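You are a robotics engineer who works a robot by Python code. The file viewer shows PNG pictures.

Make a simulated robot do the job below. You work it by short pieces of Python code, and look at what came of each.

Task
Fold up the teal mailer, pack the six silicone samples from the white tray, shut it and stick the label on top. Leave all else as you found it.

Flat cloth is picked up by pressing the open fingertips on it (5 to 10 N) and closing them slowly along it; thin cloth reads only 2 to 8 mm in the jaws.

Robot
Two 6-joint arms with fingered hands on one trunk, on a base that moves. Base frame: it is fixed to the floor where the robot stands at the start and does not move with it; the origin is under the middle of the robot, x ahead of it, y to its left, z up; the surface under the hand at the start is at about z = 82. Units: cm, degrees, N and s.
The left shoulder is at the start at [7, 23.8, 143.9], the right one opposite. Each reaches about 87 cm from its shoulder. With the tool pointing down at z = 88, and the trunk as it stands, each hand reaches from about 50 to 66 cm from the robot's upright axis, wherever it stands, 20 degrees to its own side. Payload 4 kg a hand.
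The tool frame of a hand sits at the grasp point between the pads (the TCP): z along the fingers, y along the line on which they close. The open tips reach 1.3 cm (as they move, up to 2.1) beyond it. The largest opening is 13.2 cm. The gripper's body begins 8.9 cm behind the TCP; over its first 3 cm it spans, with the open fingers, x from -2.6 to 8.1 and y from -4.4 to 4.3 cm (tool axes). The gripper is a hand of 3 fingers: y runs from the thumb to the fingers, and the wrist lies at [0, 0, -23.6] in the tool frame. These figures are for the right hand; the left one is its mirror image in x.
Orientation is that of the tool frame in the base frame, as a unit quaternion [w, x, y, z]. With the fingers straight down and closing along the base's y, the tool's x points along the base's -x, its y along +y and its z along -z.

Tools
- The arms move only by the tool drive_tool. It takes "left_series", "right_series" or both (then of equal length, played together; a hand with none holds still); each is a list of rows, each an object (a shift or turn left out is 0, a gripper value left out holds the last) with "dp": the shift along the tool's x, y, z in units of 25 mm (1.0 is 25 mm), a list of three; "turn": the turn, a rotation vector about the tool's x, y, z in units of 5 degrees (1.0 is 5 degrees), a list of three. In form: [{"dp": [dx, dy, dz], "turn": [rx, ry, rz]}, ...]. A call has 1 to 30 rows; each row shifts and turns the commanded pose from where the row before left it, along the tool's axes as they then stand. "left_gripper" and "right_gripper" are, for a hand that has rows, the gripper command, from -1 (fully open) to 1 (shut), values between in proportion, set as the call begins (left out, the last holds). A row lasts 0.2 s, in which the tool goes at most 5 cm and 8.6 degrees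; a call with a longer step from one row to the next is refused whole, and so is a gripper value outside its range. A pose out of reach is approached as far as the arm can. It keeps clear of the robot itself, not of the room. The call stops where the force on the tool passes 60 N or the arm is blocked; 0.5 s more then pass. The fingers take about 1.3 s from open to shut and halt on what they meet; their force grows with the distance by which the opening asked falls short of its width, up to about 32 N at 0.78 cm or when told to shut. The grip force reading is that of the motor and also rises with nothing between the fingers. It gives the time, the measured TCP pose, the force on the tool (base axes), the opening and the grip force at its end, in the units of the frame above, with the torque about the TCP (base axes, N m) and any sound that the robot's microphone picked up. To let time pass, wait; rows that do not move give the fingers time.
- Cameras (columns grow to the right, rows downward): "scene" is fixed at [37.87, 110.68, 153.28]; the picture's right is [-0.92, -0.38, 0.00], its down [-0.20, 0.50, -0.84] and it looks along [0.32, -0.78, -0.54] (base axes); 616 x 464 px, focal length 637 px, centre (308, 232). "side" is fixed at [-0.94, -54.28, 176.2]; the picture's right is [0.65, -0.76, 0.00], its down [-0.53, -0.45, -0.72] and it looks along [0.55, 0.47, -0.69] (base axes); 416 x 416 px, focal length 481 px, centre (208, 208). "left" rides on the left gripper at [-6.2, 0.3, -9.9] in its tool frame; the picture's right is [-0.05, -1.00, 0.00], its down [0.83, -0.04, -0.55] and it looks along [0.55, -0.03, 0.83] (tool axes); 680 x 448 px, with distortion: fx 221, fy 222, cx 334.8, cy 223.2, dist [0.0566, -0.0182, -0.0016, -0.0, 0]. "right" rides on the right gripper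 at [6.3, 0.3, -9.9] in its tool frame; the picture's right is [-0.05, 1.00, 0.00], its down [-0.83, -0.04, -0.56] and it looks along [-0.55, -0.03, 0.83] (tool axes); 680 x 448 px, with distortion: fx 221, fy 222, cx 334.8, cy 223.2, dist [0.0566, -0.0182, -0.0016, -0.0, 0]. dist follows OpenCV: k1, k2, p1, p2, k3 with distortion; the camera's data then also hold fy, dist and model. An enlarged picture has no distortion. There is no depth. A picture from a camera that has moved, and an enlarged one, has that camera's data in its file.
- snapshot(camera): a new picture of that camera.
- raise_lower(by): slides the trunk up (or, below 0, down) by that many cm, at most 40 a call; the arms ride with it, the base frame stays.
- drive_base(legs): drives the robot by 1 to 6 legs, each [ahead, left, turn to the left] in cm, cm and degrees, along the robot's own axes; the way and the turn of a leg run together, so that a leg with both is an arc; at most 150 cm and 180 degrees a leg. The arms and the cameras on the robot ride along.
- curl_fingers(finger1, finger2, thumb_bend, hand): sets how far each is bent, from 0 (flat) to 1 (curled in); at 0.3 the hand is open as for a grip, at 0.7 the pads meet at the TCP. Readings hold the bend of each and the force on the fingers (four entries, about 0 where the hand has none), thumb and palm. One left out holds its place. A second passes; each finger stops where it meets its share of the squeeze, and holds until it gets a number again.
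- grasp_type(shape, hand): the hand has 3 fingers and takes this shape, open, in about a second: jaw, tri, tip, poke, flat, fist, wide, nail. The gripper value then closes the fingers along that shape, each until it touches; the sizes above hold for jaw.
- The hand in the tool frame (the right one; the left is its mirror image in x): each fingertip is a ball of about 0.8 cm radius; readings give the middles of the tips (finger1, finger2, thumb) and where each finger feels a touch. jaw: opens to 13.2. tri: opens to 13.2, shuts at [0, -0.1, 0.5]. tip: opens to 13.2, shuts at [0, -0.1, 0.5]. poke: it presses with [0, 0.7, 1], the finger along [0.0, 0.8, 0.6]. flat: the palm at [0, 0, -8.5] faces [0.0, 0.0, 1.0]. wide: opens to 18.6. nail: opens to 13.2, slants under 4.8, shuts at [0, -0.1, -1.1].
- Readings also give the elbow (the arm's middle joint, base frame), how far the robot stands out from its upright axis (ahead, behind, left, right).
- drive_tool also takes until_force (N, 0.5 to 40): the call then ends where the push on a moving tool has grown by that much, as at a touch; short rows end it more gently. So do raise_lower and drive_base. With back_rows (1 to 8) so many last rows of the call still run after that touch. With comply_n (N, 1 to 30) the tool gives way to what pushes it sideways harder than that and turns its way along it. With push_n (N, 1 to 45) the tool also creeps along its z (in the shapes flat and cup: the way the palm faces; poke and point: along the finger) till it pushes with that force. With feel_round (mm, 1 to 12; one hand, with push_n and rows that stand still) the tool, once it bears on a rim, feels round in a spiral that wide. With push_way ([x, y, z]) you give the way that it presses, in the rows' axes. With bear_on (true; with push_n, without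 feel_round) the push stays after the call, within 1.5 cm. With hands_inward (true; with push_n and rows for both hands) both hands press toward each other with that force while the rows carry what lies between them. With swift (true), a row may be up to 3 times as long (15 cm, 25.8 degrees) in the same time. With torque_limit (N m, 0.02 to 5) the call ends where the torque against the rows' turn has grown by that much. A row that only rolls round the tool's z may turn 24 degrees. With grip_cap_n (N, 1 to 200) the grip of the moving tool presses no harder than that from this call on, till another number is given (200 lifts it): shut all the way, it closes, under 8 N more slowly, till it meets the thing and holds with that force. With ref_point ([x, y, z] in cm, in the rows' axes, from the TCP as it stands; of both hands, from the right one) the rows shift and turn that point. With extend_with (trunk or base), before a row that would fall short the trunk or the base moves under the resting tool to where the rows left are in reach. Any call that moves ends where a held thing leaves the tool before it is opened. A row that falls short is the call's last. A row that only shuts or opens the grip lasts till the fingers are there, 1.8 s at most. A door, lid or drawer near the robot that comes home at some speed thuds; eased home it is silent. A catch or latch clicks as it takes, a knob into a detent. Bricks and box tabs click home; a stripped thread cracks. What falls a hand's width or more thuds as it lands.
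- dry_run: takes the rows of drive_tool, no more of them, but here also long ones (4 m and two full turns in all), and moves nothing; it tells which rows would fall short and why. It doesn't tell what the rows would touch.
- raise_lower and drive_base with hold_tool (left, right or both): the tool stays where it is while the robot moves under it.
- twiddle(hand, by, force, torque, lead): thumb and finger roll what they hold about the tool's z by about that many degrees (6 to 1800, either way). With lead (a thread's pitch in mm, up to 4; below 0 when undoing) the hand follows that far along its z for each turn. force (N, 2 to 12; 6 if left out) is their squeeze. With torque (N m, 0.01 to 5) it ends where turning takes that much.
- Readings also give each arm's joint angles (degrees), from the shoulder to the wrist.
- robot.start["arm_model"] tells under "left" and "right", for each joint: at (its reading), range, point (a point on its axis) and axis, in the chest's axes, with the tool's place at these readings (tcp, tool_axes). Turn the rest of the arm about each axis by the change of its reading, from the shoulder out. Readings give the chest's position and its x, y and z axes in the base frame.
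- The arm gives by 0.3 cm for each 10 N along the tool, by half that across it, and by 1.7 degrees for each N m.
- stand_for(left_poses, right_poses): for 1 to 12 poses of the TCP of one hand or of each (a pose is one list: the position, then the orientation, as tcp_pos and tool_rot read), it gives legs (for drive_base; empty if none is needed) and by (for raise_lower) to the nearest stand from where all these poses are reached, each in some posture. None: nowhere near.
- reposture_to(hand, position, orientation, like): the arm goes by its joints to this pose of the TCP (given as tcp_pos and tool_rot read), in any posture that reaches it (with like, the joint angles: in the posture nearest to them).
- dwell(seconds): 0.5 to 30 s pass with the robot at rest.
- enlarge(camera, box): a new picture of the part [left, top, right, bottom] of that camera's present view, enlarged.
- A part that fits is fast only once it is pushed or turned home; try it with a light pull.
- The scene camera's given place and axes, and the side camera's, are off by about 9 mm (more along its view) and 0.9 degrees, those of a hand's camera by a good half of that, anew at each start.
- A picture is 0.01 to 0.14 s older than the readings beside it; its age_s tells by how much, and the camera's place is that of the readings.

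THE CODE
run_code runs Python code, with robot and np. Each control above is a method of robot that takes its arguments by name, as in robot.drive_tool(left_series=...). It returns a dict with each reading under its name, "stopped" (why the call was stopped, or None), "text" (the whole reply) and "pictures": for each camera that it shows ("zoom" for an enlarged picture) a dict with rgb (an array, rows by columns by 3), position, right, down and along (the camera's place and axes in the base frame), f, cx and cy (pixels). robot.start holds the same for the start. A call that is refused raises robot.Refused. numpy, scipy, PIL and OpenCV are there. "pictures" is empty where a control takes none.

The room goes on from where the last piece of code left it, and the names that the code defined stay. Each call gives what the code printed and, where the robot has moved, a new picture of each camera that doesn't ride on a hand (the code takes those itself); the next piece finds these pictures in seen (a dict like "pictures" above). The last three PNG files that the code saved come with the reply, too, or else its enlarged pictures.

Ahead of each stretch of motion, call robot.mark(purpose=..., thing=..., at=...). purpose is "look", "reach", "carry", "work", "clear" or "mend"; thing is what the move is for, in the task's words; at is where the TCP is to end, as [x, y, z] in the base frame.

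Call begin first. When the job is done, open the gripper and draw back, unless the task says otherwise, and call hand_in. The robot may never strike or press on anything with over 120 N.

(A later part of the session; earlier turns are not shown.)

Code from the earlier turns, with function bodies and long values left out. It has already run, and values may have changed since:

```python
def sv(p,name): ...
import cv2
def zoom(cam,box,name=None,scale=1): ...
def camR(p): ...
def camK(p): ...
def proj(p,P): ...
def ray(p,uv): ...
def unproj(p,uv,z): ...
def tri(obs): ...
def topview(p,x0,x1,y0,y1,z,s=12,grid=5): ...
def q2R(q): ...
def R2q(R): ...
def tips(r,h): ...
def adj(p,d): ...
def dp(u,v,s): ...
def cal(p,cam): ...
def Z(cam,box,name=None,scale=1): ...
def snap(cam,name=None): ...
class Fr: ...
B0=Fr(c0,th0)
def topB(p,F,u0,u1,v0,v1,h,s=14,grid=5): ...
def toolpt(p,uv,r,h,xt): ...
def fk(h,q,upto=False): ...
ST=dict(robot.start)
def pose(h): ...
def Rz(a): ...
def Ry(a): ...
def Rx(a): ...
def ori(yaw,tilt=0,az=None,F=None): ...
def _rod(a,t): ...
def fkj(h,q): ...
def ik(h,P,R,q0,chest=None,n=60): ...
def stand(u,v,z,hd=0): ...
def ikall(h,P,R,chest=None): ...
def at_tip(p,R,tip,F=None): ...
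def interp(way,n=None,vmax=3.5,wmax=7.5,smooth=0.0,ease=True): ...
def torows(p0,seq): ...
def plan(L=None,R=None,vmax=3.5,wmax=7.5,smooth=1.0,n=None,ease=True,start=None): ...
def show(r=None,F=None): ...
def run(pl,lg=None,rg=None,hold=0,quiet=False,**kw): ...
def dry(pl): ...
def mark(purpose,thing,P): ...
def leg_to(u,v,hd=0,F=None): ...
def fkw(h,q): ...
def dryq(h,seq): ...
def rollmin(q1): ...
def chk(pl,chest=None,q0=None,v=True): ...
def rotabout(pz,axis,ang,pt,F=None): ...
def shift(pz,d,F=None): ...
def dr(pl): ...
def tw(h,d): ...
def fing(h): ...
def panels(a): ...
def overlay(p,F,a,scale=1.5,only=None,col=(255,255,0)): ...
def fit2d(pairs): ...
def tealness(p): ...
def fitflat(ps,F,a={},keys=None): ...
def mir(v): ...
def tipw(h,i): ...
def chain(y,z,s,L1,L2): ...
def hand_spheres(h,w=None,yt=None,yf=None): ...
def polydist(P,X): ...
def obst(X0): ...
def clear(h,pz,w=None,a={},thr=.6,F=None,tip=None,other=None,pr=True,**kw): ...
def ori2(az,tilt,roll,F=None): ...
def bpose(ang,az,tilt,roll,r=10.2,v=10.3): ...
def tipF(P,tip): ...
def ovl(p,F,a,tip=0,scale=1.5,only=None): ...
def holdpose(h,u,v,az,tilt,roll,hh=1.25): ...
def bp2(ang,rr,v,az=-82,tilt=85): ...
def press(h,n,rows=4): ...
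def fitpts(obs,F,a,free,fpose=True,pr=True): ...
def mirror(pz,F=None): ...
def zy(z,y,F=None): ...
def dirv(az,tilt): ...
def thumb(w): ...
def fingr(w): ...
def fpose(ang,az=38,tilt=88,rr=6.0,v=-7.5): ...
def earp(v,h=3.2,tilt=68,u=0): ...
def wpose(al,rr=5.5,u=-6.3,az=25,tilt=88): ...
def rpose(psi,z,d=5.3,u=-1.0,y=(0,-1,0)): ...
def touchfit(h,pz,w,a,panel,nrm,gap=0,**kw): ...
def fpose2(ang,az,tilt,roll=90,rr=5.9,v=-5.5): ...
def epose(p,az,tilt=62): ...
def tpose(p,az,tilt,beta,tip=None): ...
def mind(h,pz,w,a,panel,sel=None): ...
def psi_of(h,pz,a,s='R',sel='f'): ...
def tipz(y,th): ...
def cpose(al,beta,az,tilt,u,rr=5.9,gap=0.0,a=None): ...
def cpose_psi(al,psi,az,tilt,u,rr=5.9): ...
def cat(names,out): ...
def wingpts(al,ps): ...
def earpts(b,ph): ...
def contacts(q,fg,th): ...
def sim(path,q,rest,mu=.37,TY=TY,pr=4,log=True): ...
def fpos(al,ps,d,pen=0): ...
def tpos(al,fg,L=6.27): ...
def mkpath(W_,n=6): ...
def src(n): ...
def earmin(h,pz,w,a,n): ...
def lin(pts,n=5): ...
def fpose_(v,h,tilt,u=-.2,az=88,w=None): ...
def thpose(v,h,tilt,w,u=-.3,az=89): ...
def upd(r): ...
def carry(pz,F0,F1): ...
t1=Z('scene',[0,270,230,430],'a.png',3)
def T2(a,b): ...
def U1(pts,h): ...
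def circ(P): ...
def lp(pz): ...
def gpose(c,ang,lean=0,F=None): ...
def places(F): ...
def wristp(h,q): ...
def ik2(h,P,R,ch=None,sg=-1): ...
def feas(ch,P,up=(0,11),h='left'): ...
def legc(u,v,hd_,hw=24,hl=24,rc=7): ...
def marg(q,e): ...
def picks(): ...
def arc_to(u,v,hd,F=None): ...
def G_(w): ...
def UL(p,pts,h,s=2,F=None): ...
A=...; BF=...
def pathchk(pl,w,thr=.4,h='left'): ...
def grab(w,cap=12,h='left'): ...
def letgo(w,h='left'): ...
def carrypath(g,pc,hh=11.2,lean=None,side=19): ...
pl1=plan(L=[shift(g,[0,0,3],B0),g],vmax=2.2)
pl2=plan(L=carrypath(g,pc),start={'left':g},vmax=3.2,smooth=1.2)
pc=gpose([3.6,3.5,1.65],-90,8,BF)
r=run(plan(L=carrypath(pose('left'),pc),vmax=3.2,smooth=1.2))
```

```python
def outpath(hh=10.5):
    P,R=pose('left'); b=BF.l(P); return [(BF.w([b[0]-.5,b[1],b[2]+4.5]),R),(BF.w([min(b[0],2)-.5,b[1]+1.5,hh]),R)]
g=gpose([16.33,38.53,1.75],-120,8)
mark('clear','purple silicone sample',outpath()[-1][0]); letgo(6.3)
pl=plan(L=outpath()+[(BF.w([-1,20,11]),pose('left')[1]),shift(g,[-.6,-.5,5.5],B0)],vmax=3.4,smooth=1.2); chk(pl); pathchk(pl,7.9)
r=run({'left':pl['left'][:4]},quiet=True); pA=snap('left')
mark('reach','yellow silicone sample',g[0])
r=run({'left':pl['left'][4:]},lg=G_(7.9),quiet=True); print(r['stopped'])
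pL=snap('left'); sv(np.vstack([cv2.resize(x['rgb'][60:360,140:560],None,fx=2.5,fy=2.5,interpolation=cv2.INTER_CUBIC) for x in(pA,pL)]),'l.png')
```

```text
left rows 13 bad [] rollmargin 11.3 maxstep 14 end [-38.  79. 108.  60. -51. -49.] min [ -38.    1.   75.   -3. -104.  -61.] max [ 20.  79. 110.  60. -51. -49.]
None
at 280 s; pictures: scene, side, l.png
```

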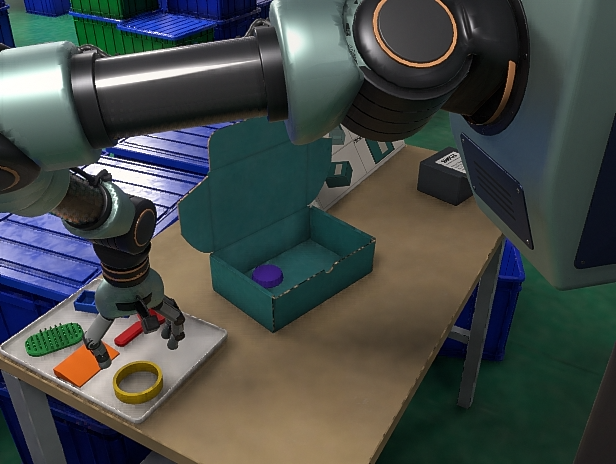

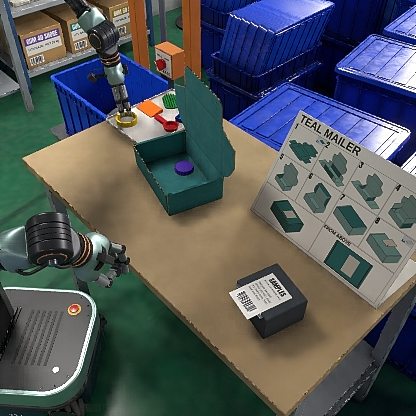

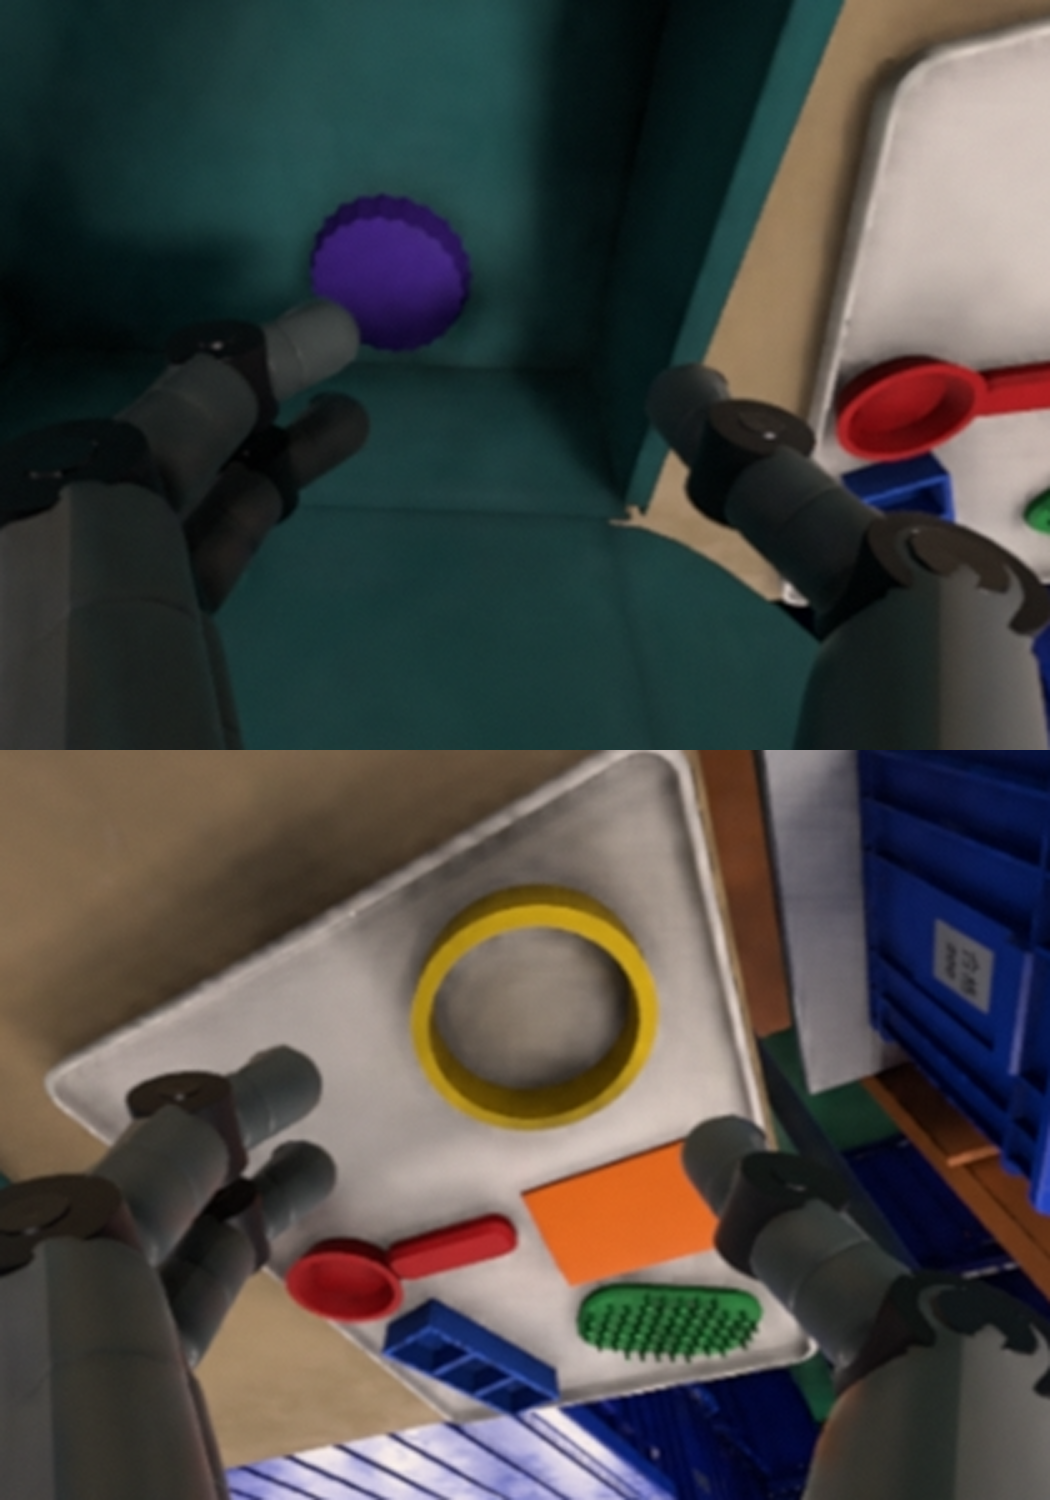

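```python
def UC(p,pts,h,F,oy=0): return F.l(unproj(p,np.array([dp(a,b-oy,2.5)+[140,60] for a,b in pts]),82+h))[:,:2]
print('cup top',circ(UC(pA,[(316,275),(378,215),(463,280),(395,348),(340,228),(440,238)],1.6,BF)),'bottom',circ(UC(pA,[(312,262),(335,212),(382,195),(435,210),(469,265)],.25,BF)))
print('ring out',circ(UC(pL,[(413,1025),(535,905),(657,1015),(530,1130),(450,1100),(622,1095)],2.05,B0,750)),'in',circ(UC(pL,[(432,1020),(535,927),(638,1015),(530,1117)],2.05,B0,750)))
show(F=B0)
pl=plan(L=[g],vmax=1.8); chk(pl); dr(pl)
```

```text
cup top (array([3.42, 3.61]), np.float64(5.2)) bottom (array([3.62, 3.47]), np.float64(5.86))
ring out (array([16.32, 38.75]), np.float64(7.06)) in (array([16.3 , 38.73]), np.float64(5.99))
left tcp [15.81 38.06  7.78] z [ 0.12 -0.07 -0.99] y [-0.49 -0.87  0.  ] F [ 0.26 -0.47 -0.1 ] w 7.85 gf 0.1 ff [0.1, 0.0, 0.1, 0.0, 0.1, 0.0]
    tips [[12.49, 34.44, 7.19], [14.66, 33.36, 7.4], [18.25, 42.21, 7.38]] q [-46.0, 90.0, 109.0, 63.0, -41.0, -41.0]
right tcp [-28.04 -23.44  15.61] z [ 0.52  0.09 -0.85] y [0.73 0.48 0.49] F [-0.16  0.48 -0.1 ] w 0.0 gf 31.8 ff [0.0, 0.1, 0.1, 0.1, 0.0, 0.0]
    tips [[-28.62, -22.51, 15.18], [-27.44, -24.54, 15.61], [-27.8, -23.29, 15.95]] q [0.0, 30.0, 111.0, 54.0, -85.0, -63.0]
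left rows 5 bad [] rollmargin 63.7 maxstep 17 end [-26.  56.  98.  50. -61. -65.] min [-35.  56.  98.  50. -61. -65.] max [-26.  73. 106.  58. -55. -53.]
dry {}
at 280 s; pictures: scene, side
```

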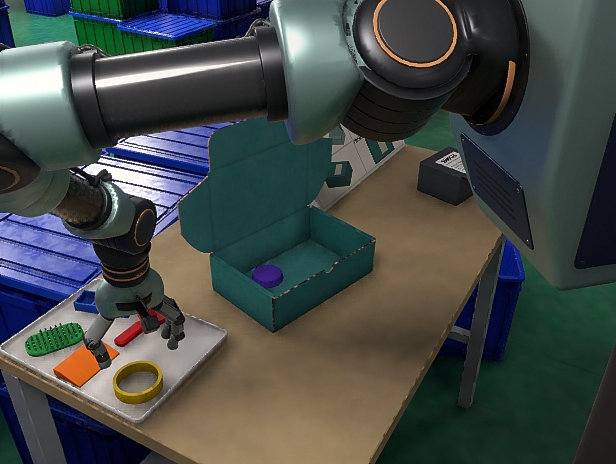

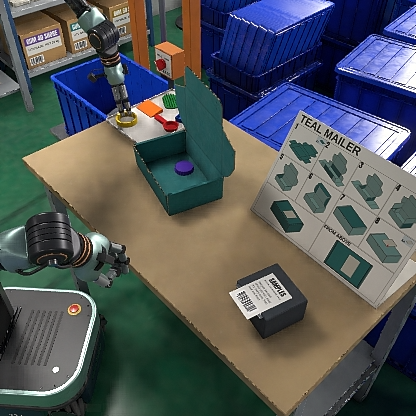

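```python
g=gpose([16.35,38.68,1.75],-120,8)
r=run(plan(L=[g],vmax=1.8),quiet=True); print(r['stopped'],B0.l(tips(ST,'left')).round(1).tolist(),ST['left_finger forces'])
grab(6.6,8); assert ST['left_gripper_width']>5.6
gp=pose('left'); pc=gpose([3.5,3.5,3.9],-90,8,BF)
mark('carry','yellow silicone sample',shift(pc,[0,0,-2])[0])
way=[shift(gp,[0,-.8,3],B0),(BF.w([-1,21,11.3]),pc[1]),(BF.w([1.5,4.5,11.5]),pc[1]),shift(pc,[-.3,0,3]),pc]
pl=plan(L=way,vmax=3.2,smooth=1.1); chk(pl); pathchk(pl,6.5)
r=run(pl); assert not r['stopped']
pL=Z('left',[260,130,430,290],'l.png',1.5)
```

```text
None [[12.6, 34.7, 1.6], [14.8, 33.6, 1.9], [18.5, 42.4, 1.9]] [0.0, 0.1, 0.1, 0.0, 0.1, 0.0]
grab 6.35 [2.9, 3.7, 0.0, 0.1, 6.5, 0.0] None
left rows 15 bad [] rollmargin 11.0 maxstep 8 end [ 20.   1.  77.  -3. -90. -60.] min [ -28.    1.   77.   -3. -105.  -61.] max [ 20.  60. 110.  50. -62. -50.]
    0 {'items': ('f1tip', -0.7)}
stopped: None | ['time: 287.0', "left joints allow a turn about the tool's z of: [110.0, -230.0]"]
left tcp [3.37 3.5  4.33] z [ 0.14  0.   -0.99] y [-0. -1. -0.] F [ 0.45 -0.03 -0.1 ] w 6.29 gf 8.2 ff [2.8, 4.2, 0.1, 0.0, 6.9, 0.1]
    tips [[2.2, -0.36, 3.66], [4.62, -0.55, 3.95], [3.52, 7.52, 3.91]] q [19.0, 1.0, 78.0, -3.0, -91.0, -60.0]
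right tcp [-28.92 -36.85  15.45] z [ 0.47  0.23 -0.85] y [0.57 0.66 0.5 ] F [ 0.75 -0.22 -0.6 ] w 0.0 gf 32.6 ff [0.0, 0.0, 0.1, 0.0, 0.0, 0.0]
    tips [[-29.74, -36.11, 15.02], [-28.04, -37.74, 15.45], [-28.74, -36.64, 15.79]] q [0.0, 30.0, 111.0, 54.0, -85.0, -63.0]
at 287 s; pictures: scene, side, l.png
```

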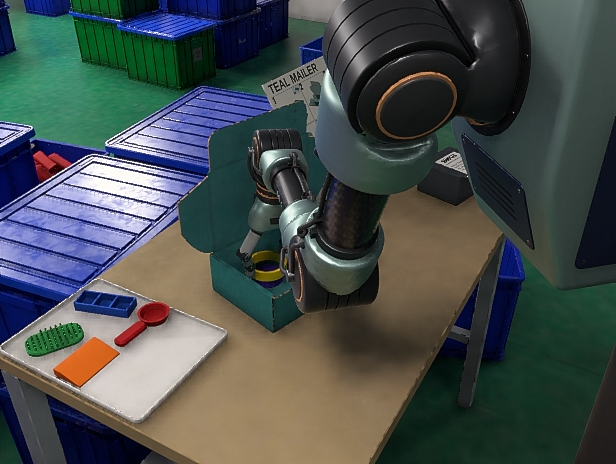

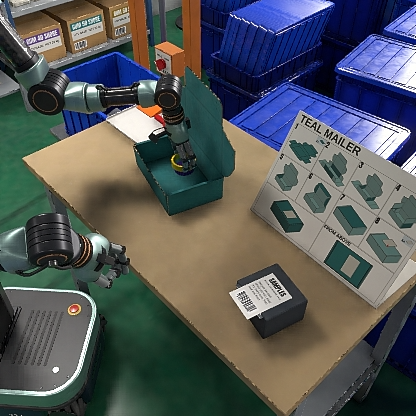

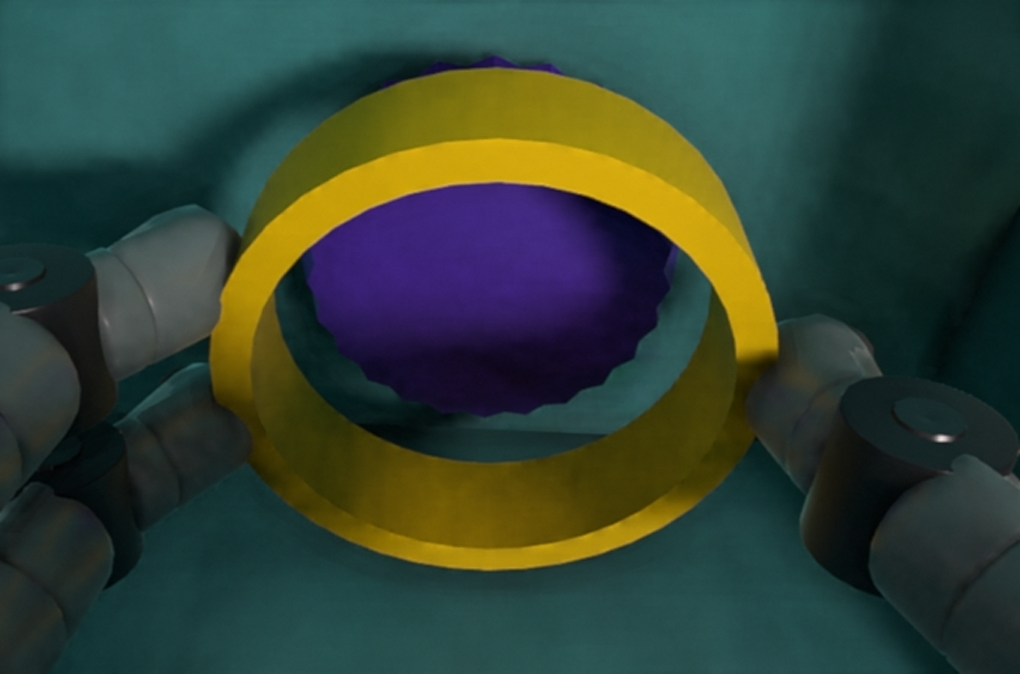

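```python
cr,d1=circ(UL(pL,[(250,360),(495,183),(737,355),(490,548)],4.1,1.5,BF)); cc,d2=circ(UL(pL,[(312,290),(490,415),(672,270),(560,402),(380,383)],1.55,1.5,BF)); print(cr,d1,cc,d2)
d=np.clip(cc-cr,-.5,.5); e=shift(pose('left'),[d[0],d[1],-2.15])
r=run(plan(L=[shift(pose('left'),[d[0],d[1],-.6]),e],vmax=.6,ease=False),until_force=3.5)
pA=Z('left',[260,130,430,290],'l.png',1)
```

```text
[3.51 3.43] 6.13 [3.53 3.42] 5.35
stopped: None | ['time: 288.2', "left joints allow a turn about the tool's z of: [110.0, -230.0]"]
left tcp [3.4  3.53 2.23] z [ 0.14  0.   -0.99] y [-0. -1. -0.] F [ 0.21  0.53 -0.3 ] w 6.29 gf 8.0 ff [3.0, 4.2, 0.1, 0.0, 6.8, 0.0]
    tips [[2.23, -0.32, 1.56], [4.65, -0.51, 1.85], [3.55, 7.55, 1.81]] q [20.0, 1.0, 74.0, -3.0, -87.0, -60.0]
right tcp [-28.9  -36.85  15.44] z [ 0.47  0.23 -0.85] y [0.57 0.66 0.5 ] F [-0.34 -0.47  0.5 ] w 0.0 gf 31.9 ff [0.0, 0.0, 0.1, 0.0, 0.0, 0.1]
    tips [[-29.71, -36.11, 15.01], [-28.02, -37.74, 15.44], [-28.71, -36.64, 15.78]] q [0.0, 30.0, 111.0, 54.0, -85.0, -63.0]
at 288 s; pictures: scene, side, l.png
```

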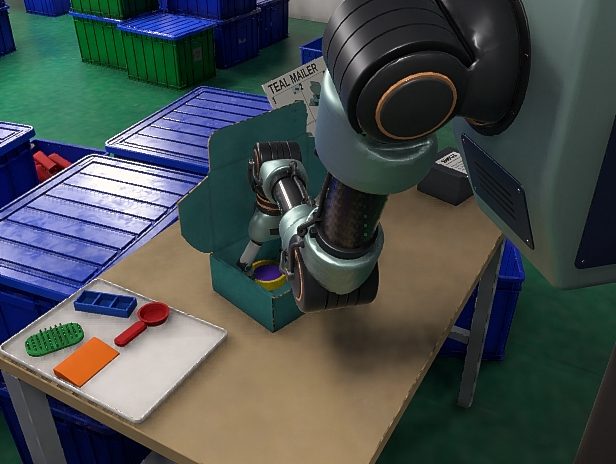

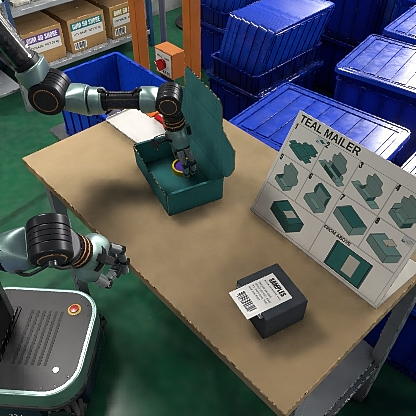

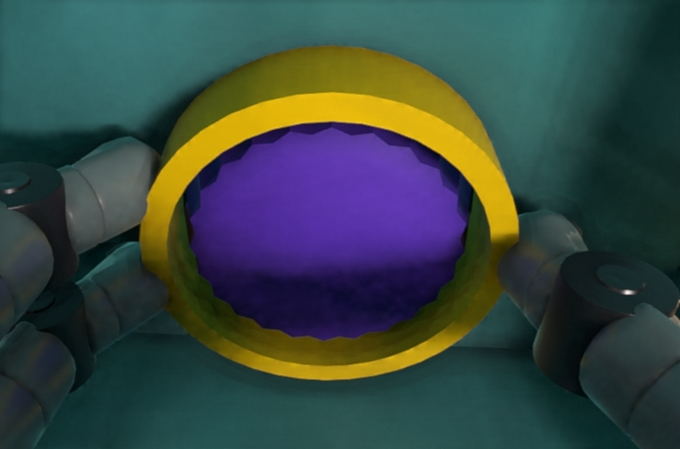

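```python
g=gpose([25.1,30.2,1.5],180,0)
mark('clear','yellow silicone sample',outpath()[-1][0]); letgo(7.3)
pl=plan(L=outpath()+[(BF.w([-1,19,11]),gpose([0,0,0],-125,6)[1]),(B0.w([21,29.5,9]),gpose([0,0,0],-165,2)[1]),shift(g,[0,0,4.2],B0)],vmax=3.4,smooth=1.2); chk(pl); pathchk(pl,7.3); dr(pl)
r=run({'left':pl['left'][:4]},quiet=True)
mark('reach','red silicone sample',g[0])
r=run({'left':pl['left'][4:]},lg=G_(3.4),quiet=True); print(r['stopped'])
pL=Z('left',[150,40,560,330],'l.png',2)
```

```text
left rows 16 bad [] rollmargin 11.3 maxstep 12 end [  12.   39.   75.   38.  -90. -143.] min [   1.    1.   75.   -3. -104. -143.] max [ 20.  43. 106.  44. -89. -61.]
dry {}
None
at 295 s; pictures: scene, side, l.png
```

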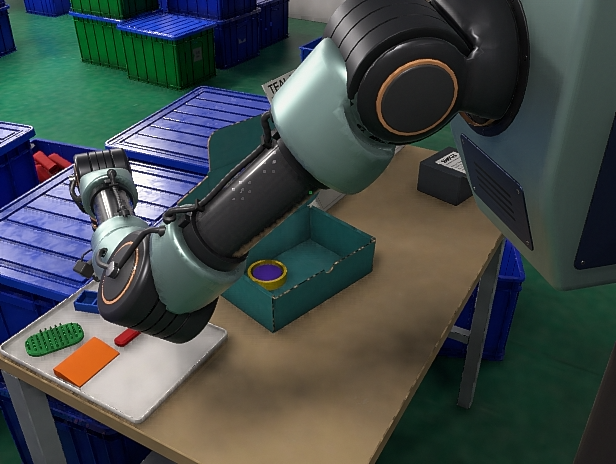

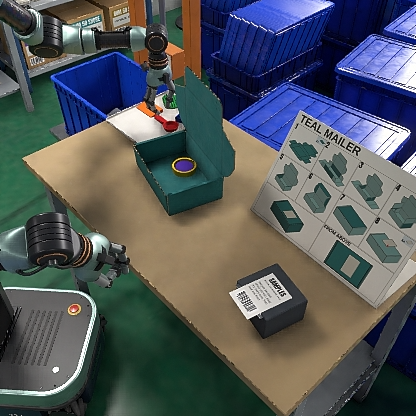

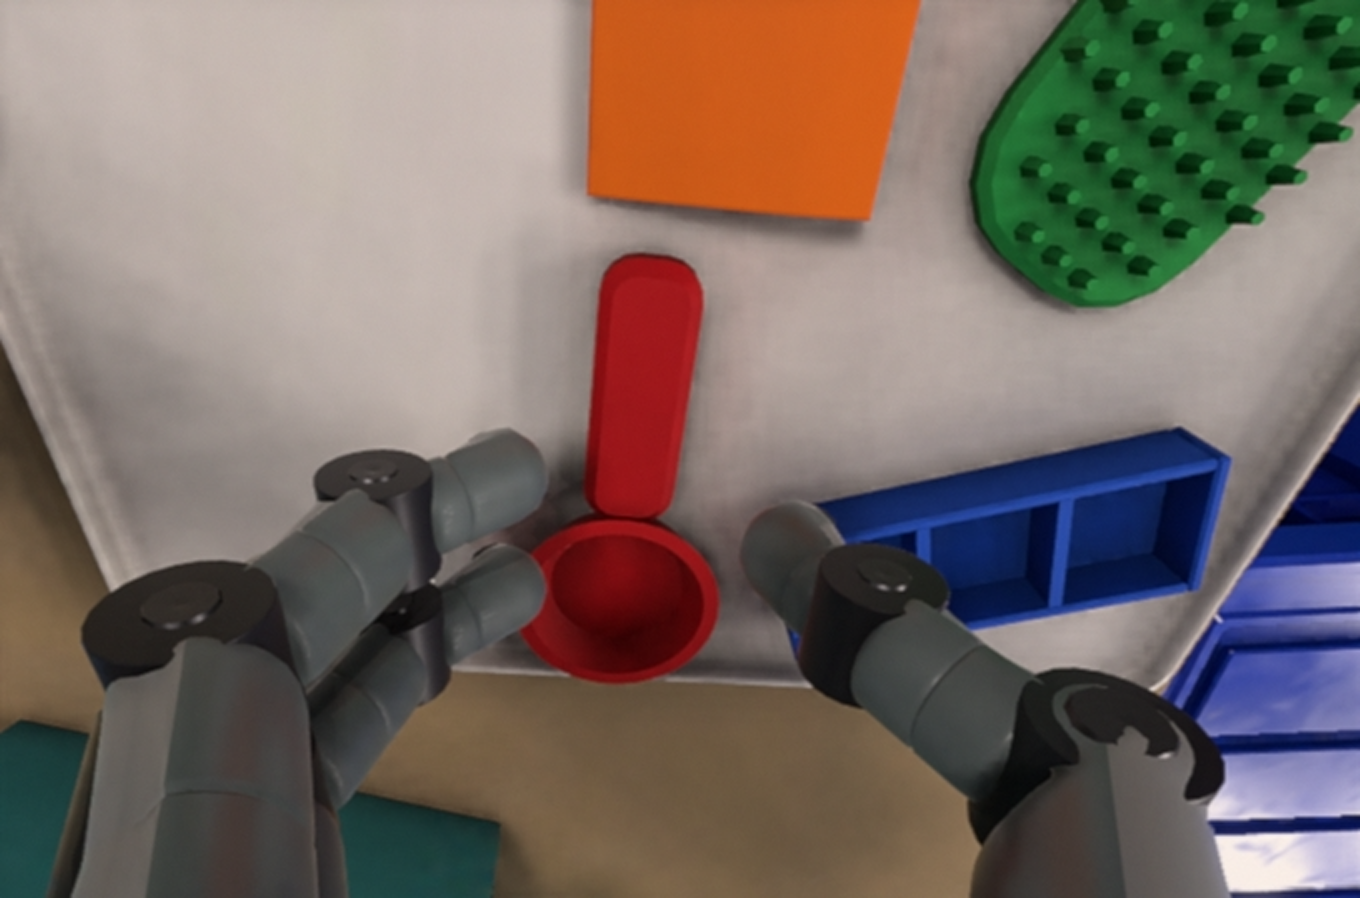

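```python
H=UL(pL,[(598,310),(703,310),(586,480),(676,490),(650,255)],1.1); print(H.tolist())
for n,a,b in[('iceD',(592,317),(1225,458)),('iceA',(680,215),(1200,587)),('scrE',(755,590),(868,219)),('scrG',(962,722),(589,194)),('bristle',(622,486),(1086,280)),('bristle2',(574,476),(1148,267))]:
    X,e=tri([(t1,dp(*a,3)),(pL,dp(*b,2))]); print(n,B0.l(X).round(2),np.round(e,1).tolist())
pS=pL; uc=H[:4,0].mean()
g=gpose([uc,30.3,1.35],180,0)
r=run(plan(L=[shift(g,[0,0,1.0],B0)],vmax=2),quiet=True)
r=run(plan(L=[g],n=3,ease=False),until_force=2.5,quiet=True); print(r['stopped'],B0.l(tips(ST,'left')).round(2).tolist(),ST['left_finger forces'])
grab(1.8,10); fing('left'); pL=Z('left',[250,140,430,300],'l.png',1)
```

```text
[[24.12, 32.91], [26.29, 33.03], [23.98, 28.95], [26.15, 28.81], [25.11, 34.03]]
iceD [37.88 30.84  2.17] [[0.6, 0.3], [1.2, 0.0]]
iceA [38.21 27.94  2.91] [[-0.7, -0.5], [-1.5, -0.1]]
scrE [29.1  34.97  1.61] [[-0.1, -0.0], [-0.2, 0.2]]
scrG [23.82 34.93  0.46] [[-0.6, 0.2], [-0.6, 0.9]]
bristle [33.49 34.21  1.87] [[0.7, 0.1], [1.1, -0.4]]
bristle2 [34.55 34.51  1.9 ] [[0.6, 0.2], [1.2, -0.3]]
  !! new key stopped in row 3 (left hand) the force on the tool changed by as much as was asked; the commanded pose now lies on the row's line, as far along as the tool got
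stopped in row 3 (left hand): the force on the tool changed by as much as was asked; the commanded pose now lies on the row's line, as far along as the tool got [[22.52, 31.52, 1.31], [22.52, 29.08, 1.32], [27.6, 30.38, 1.51]] [0.0, 0.6, 0.1, 0.1, 0.1, 0.1]
grab 1.7 [5.1, 5.2, 0.0, 0.0, 9.9, 0.1] None
left bend [0.65, 0.65, 0.64] tips [[-1.24, 1.61, 0.51], [1.16, 1.71, 0.5], [0.0, -1.83, 0.38]] touch [[-1.09, 1.07, 0.62], [1.13, 1.11, 0.49], [0.0, -1.24, 0.42]] T [-0.02  0.02 -0.01]
at 298 s; pictures: scene, side, l.png
```

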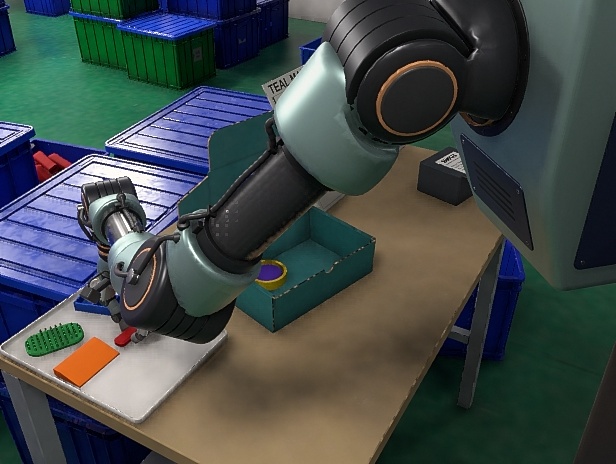

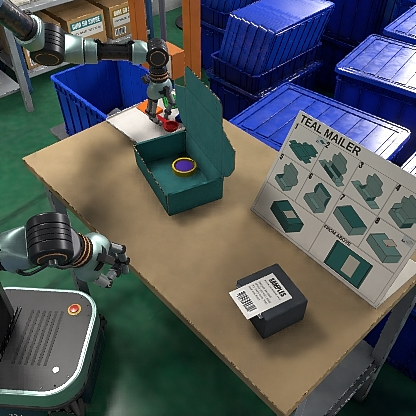

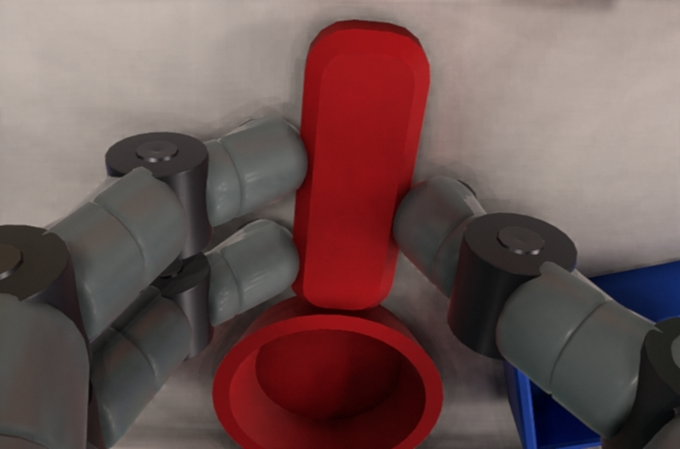

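```python
def loadchk(pl,S,thr=.7):
    S=np.array(S,float); Pn=panels(A)
    for i,pz in enumerate(pl['left']):
        X=BF.l(pz[0]+S[:,:3]@pz[1].T); o={n:round(float((polydist(P,X)-.1-S[:,3]).min()),1) for n,P in Pn.items() if n not in('base',) and not n.startswith('s')}; o={k:v for k,v in o.items() if v<thr}
        if o: print('  load',i,o)
gp=pose('left'); pc=gpose([-.3,-4.5,1.3],-90,0,BF)
way=[shift(gp,[-.5,.3,3.5],B0),(B0.w([19,29,10.5]),gpose([0,0,0],-155,4)[1]),(BF.w([-2.2,16,11.3]),gpose([0,0,0],-118,4)[1]),(BF.w([-1.2,-2.5,11.3]),gpose([0,0,0],-90,2,BF)[1]),shift(pc,[-.3,.2,5]),pc]
pl=plan(L=way,vmax=3.2,smooth=1.2); chk(pl); pathchk(pl,3.2); loadchk(pl,[[4.85+2*np.cos(t),2*np.sin(t),.7,.75] for t in np.linspace(0,6.28,10)]+[[-3,0,1,.7]]); dr(pl)
```

```text
left rows 20 bad [] rollmargin 3.1 maxstep 11 end [ 29.  -7.  59.  -6. -88. -56.] min [  -1.   -8.   59.   -8. -110. -144.] max [ 29.  45. 107.  46. -87. -56.]
    0 {'items': ('f2tip', -0.8)}
dry {}
at 298 s; pictures: scene, side
```

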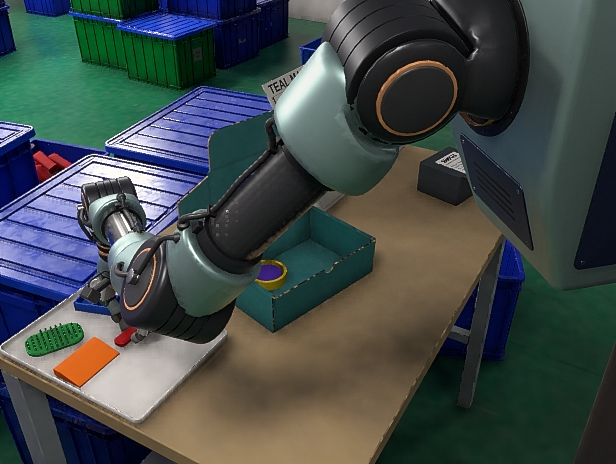

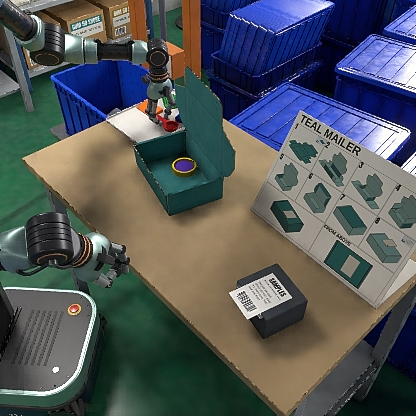

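```python
mark('carry','red silicone sample',pc[0])
r=run(pl); pL=snap('left','l.png')
```

```text
stopped: None | ['time: 302.9', "left joints allow a turn about the tool's z of: [110.0, -220.0]"]
left tcp [-0.55 -4.47  2.21] z [ 0. -0. -1.] y [-0. -1.  0.] F [ 0.53 -0.21 -0.3 ] w 1.67 gf 10.1 ff [5.0, 4.7, 0.1, 0.0, 9.8, 0.0]
    tips [[-1.72, -6.07, 1.62], [0.64, -6.17, 1.6], [-0.54, -2.64, 1.83]] q [27.0, -8.0, 63.0, -7.0, -90.0, -56.0]
right tcp [-28.86 -36.93  15.51] z [ 0.47  0.23 -0.85] y [0.57 0.66 0.5 ] F [-0.08  0.95  0.  ] w 0.0 gf 32.0 ff [0.0, 0.1, 0.0, 0.0, 0.1, 0.0]
    tips [[-29.68, -36.19, 15.08], [-27.98, -37.83, 15.51], [-28.68, -36.72, 15.85]] q [0.0, 30.0, 112.0, 54.0, -85.0, -62.0]
at 303 s; pictures: scene, side, l.png
```

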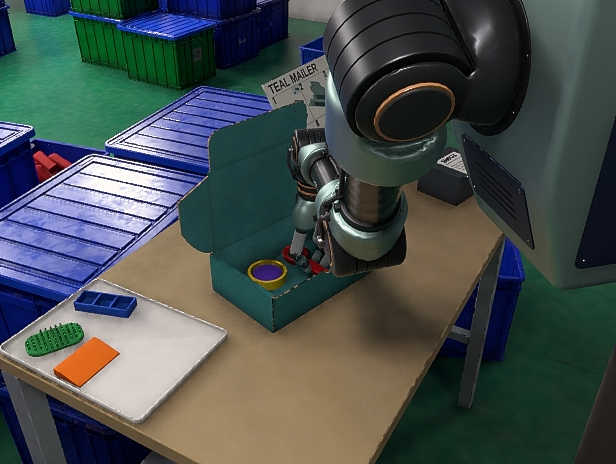

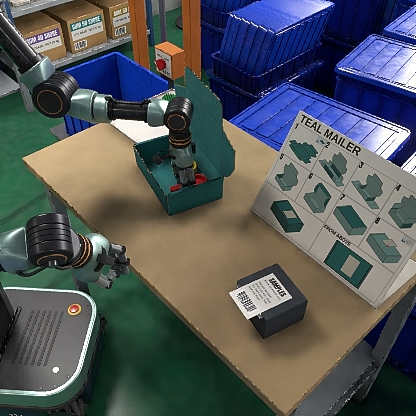

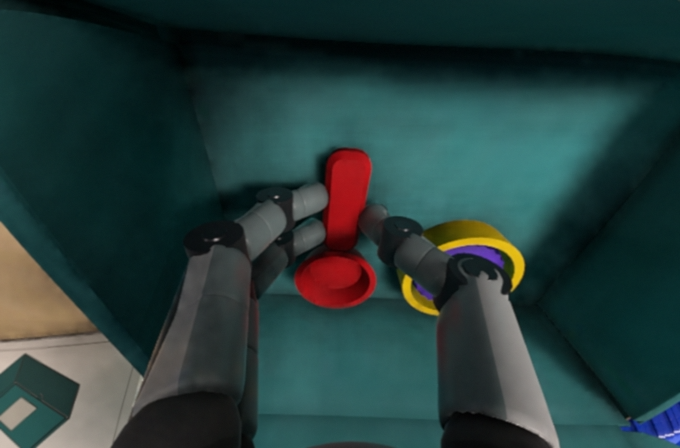

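```python
r=run(plan(L=[shift(pose('left'),[.15,0,-.4])],n=1),quiet=True)
mark('clear','red silicone sample',outpath()[-1][0]); letgo(2.9)
WS=9.9; Rs=gpose([0,0,0],-90,0)[1]
def tp(p,R=None,w=WS): R=Rs if R is None else R; return at_tip(p,R,thumb(w),B0),R
k0=tp([27.6,44.2,5.5])
pl=plan(L=outpath(11)+[(BF.w([-1.5,17,11.3]),gpose([0,0,0],-102,4)[1]),(B0.w([22,33,9]),Rs),k0],vmax=3.6,smooth=1.2); chk(pl); pathchk({'left':pl['left'][:4]},2.9); pathchk({'left':pl['left'][4:]},WS); dr(pl)
r=run({'left':pl['left'][:4]},quiet=True)
mark('reach','orange silicone sample',tp([27.6,42.4,1.5])[0])
r=run({'left':pl['left'][4:]},lg=G_(WS),quiet=True); show(r,B0)
pL=Z('left',[250,60,560,330],'l.png',2); pb=Z('scene',[30,315,140,400],'b.png',1.5)
```

```text
left rows 16 bad [] rollmargin 3.5 maxstep 8 end [  7.  49.  70.  49. -83. -59.] min [   1.   -8.   64.   -7. -110.  -59.] max [ 27.  49. 105.  49. -83. -44.]
dry {}
stopped: None | ['time: 310.4', "left joints allow a turn about the tool's z of: [110.0, -230.0]"]
left tcp [27.41 38.38  6.14] z [-0.  0. -1.] y [ 0. -1. -0.] F [-0.99 -0.12  1.1 ] w 9.76 gf 0.1 ff [0.0, 0.0, 0.0, 0.1, 0.0, 0.1]
    tips [[26.2, 32.49, 5.58], [28.63, 32.73, 5.73], [27.36, 44.36, 5.69]] q [4.0, 50.0, 72.0, 50.0, -83.0, -57.0]
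right tcp [-28.07 -23.57  15.55] z [ 0.52  0.09 -0.85] y [0.73 0.47 0.5 ] F [0.55 0.47 0.1 ] w 0.0 gf 32.2 ff [0.1, 0.0, 0.1, 0.0, 0.1, 0.0]
    tips [[-28.65, -22.63, 15.12], [-27.48, -24.67, 15.55], [-27.84, -23.41, 15.89]] q [0.0, 30.0, 111.0, 54.0, -85.0, -63.0]
at 310 s; pictures: scene, side, l.png, b.png
```

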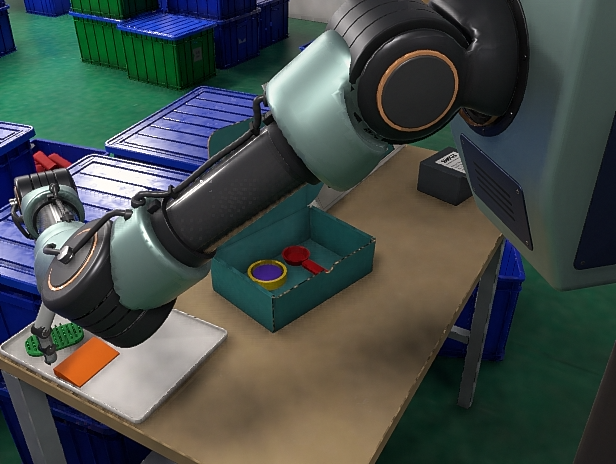

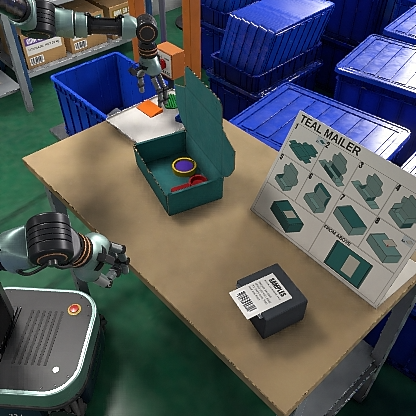

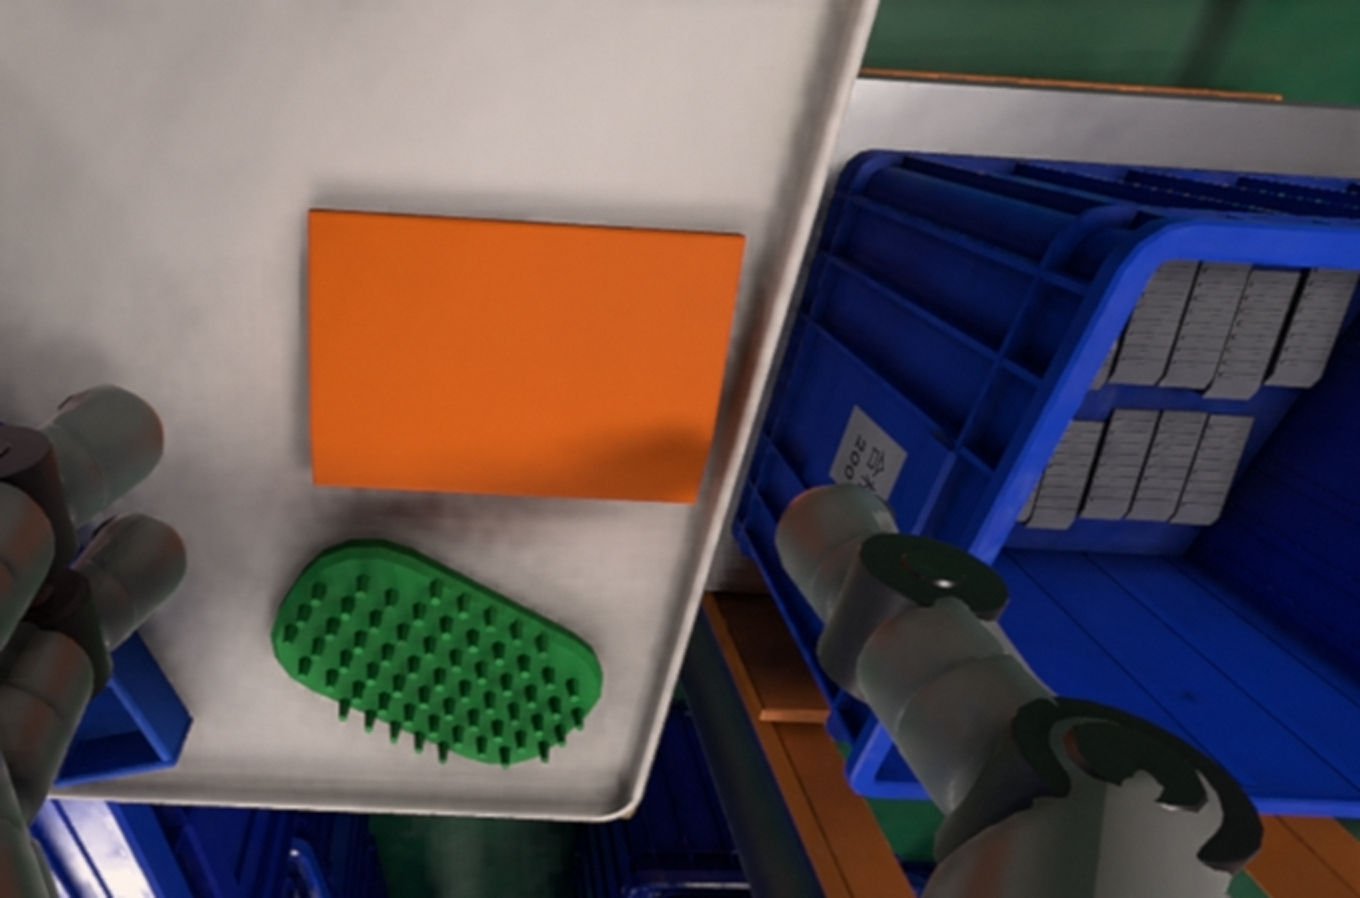

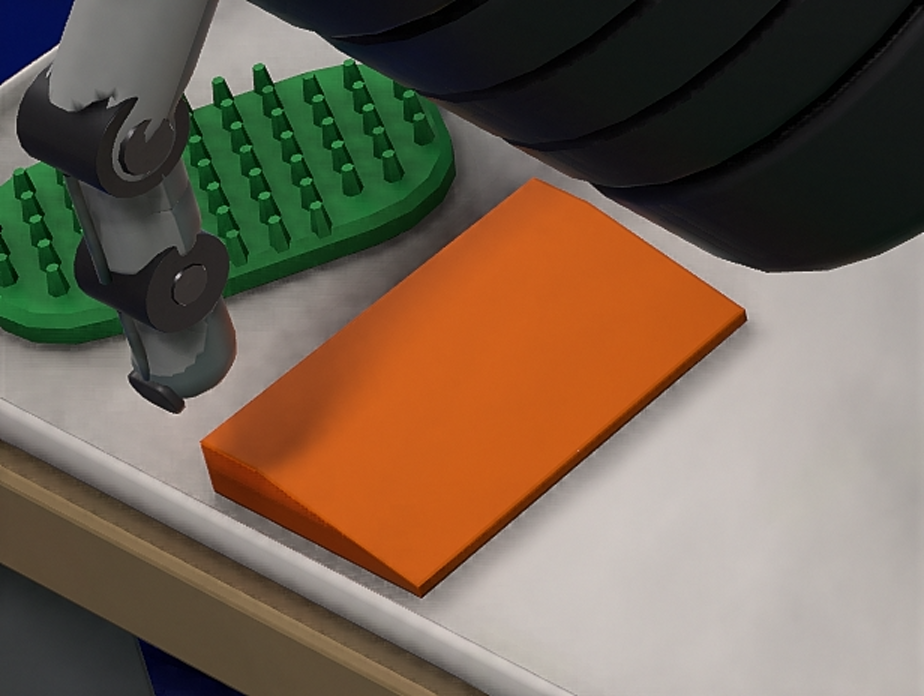

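```python
def line2(pa_,A_,sa,pb_,B_,sb):
    ns=[];ds=[]
    for p,Q,s in((pa_,A_,sa),(pb_,B_,sb)):
        v=ray(p,np.array([dp(*q,s) for q in Q])); n=np.cross(v[0],v[1]); n/=np.linalg.norm(n); ns.append(n); ds.append(n@np.array(p['position']))
    e=B0.d([1,0,0]); return B0.l(np.linalg.solve(np.array(ns+[e]),ds+[e@B0.w([27.5,0,0])])).round(2)
print('rim top',line2(pL,[(808,210),(718,550)],2,pb,[(0,413),(540,688)],1.5))
for n,a,b in[('F',(203,443),(694,502)),('H',(420,588),(743,236)),('E',(534,180),(314,484)),('G',(744,309),(310,211))]:
    X,e=tri([(pb,dp(*a,1.5)),(pL,dp(*b,2))]); print(n,B0.l(X).round(2),np.round(e,1).tolist())
for h in(1.0,1.2): print(h,'rim inner/outer',UL(pL,[(748,400),(768,400)],h).tolist())
print('brush outline',UL(pL,[(272,635),(300,570),(345,542),(400,545),(480,588),(575,637),(601,680),(590,720),(530,760),(470,755),(300,680)],1.05).tolist())
print('brush outline2',UL(pS,[(1078,0),(1010,90),(975,160),(980,220),(1030,285),(1090,305),(1160,285),(1260,205)],1.05).tolist())
pS2=pL
```

```text
rim top [27.5  44.31  1.04]
F [29.06 43.33  1.57] [[0.1, -0.1], [-0.0, -0.0]]
H [23.76 43.31  0.54] [[-0.3, -0.1], [-0.2, -0.2]]
E [28.99 35.08  1.69] [[-0.3, -0.2], [-0.2, -0.3]]
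G [23.7  35.07  0.71] [[-1.8, 0.4], [-1.3, -1.1]]
1.0 rim inner/outer [[26.88, 44.11], [26.85, 44.53]]
1.2 rim inner/outer [[26.8, 44.02], [26.77, 44.43]]
brush outline [[33.87, 33.69], [31.76, 34.52], [30.89, 35.62], [30.9, 36.91], [32.07, 38.88], [33.5, 41.42], [34.96, 42.33], [36.49, 42.28], [38.24, 40.79], [38.12, 39.04], [35.41, 34.31]]
brush outline2 [[31.96, 38.39], [31.28, 37.1], [31.02, 36.0], [31.46, 35.01], [32.88, 33.89], [34.27, 33.57], [35.52, 34.03], [36.73, 35.57]]
at 310 s; pictures: none, as the robot has not moved
```

```python
off=B0.d([.2,-.15,-.2])
k1=tp([27.8,44.15,2.0]); k2=tp([27.8,42.0,2.0])
def rel(k): return k
r=run(plan(L=[k1],vmax=1.6),quiet=True); print(B0.l(tips(ST,'left')).round(2).tolist(),ST['left_finger forces'])
assert max(ST['left_finger forces'])<2
r=run(plan(L=[k2],vmax=.7),quiet=True); print(B0.l(tips(ST,'left')).round(2).tolist(),ST['left_finger forces'])
pL=Z('left',[220,100,500,330],'l.png',1.5); pb=Z('scene',[30,315,140,400],'b.png',1.5)
```

```text
[[26.45, 32.38, 1.95], [28.88, 32.62, 2.1], [27.62, 44.25, 2.06]] [0.1, 0.0, 0.0, 0.0, 0.0, 0.0]
[[26.67, 30.46, 2.09], [29.1, 30.71, 2.25], [27.83, 42.33, 2.11]] [0.0, 0.1, 0.0, 0.0, 0.8, 0.0]
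at 313 s; pictures: scene, side, l.png, b.png
```

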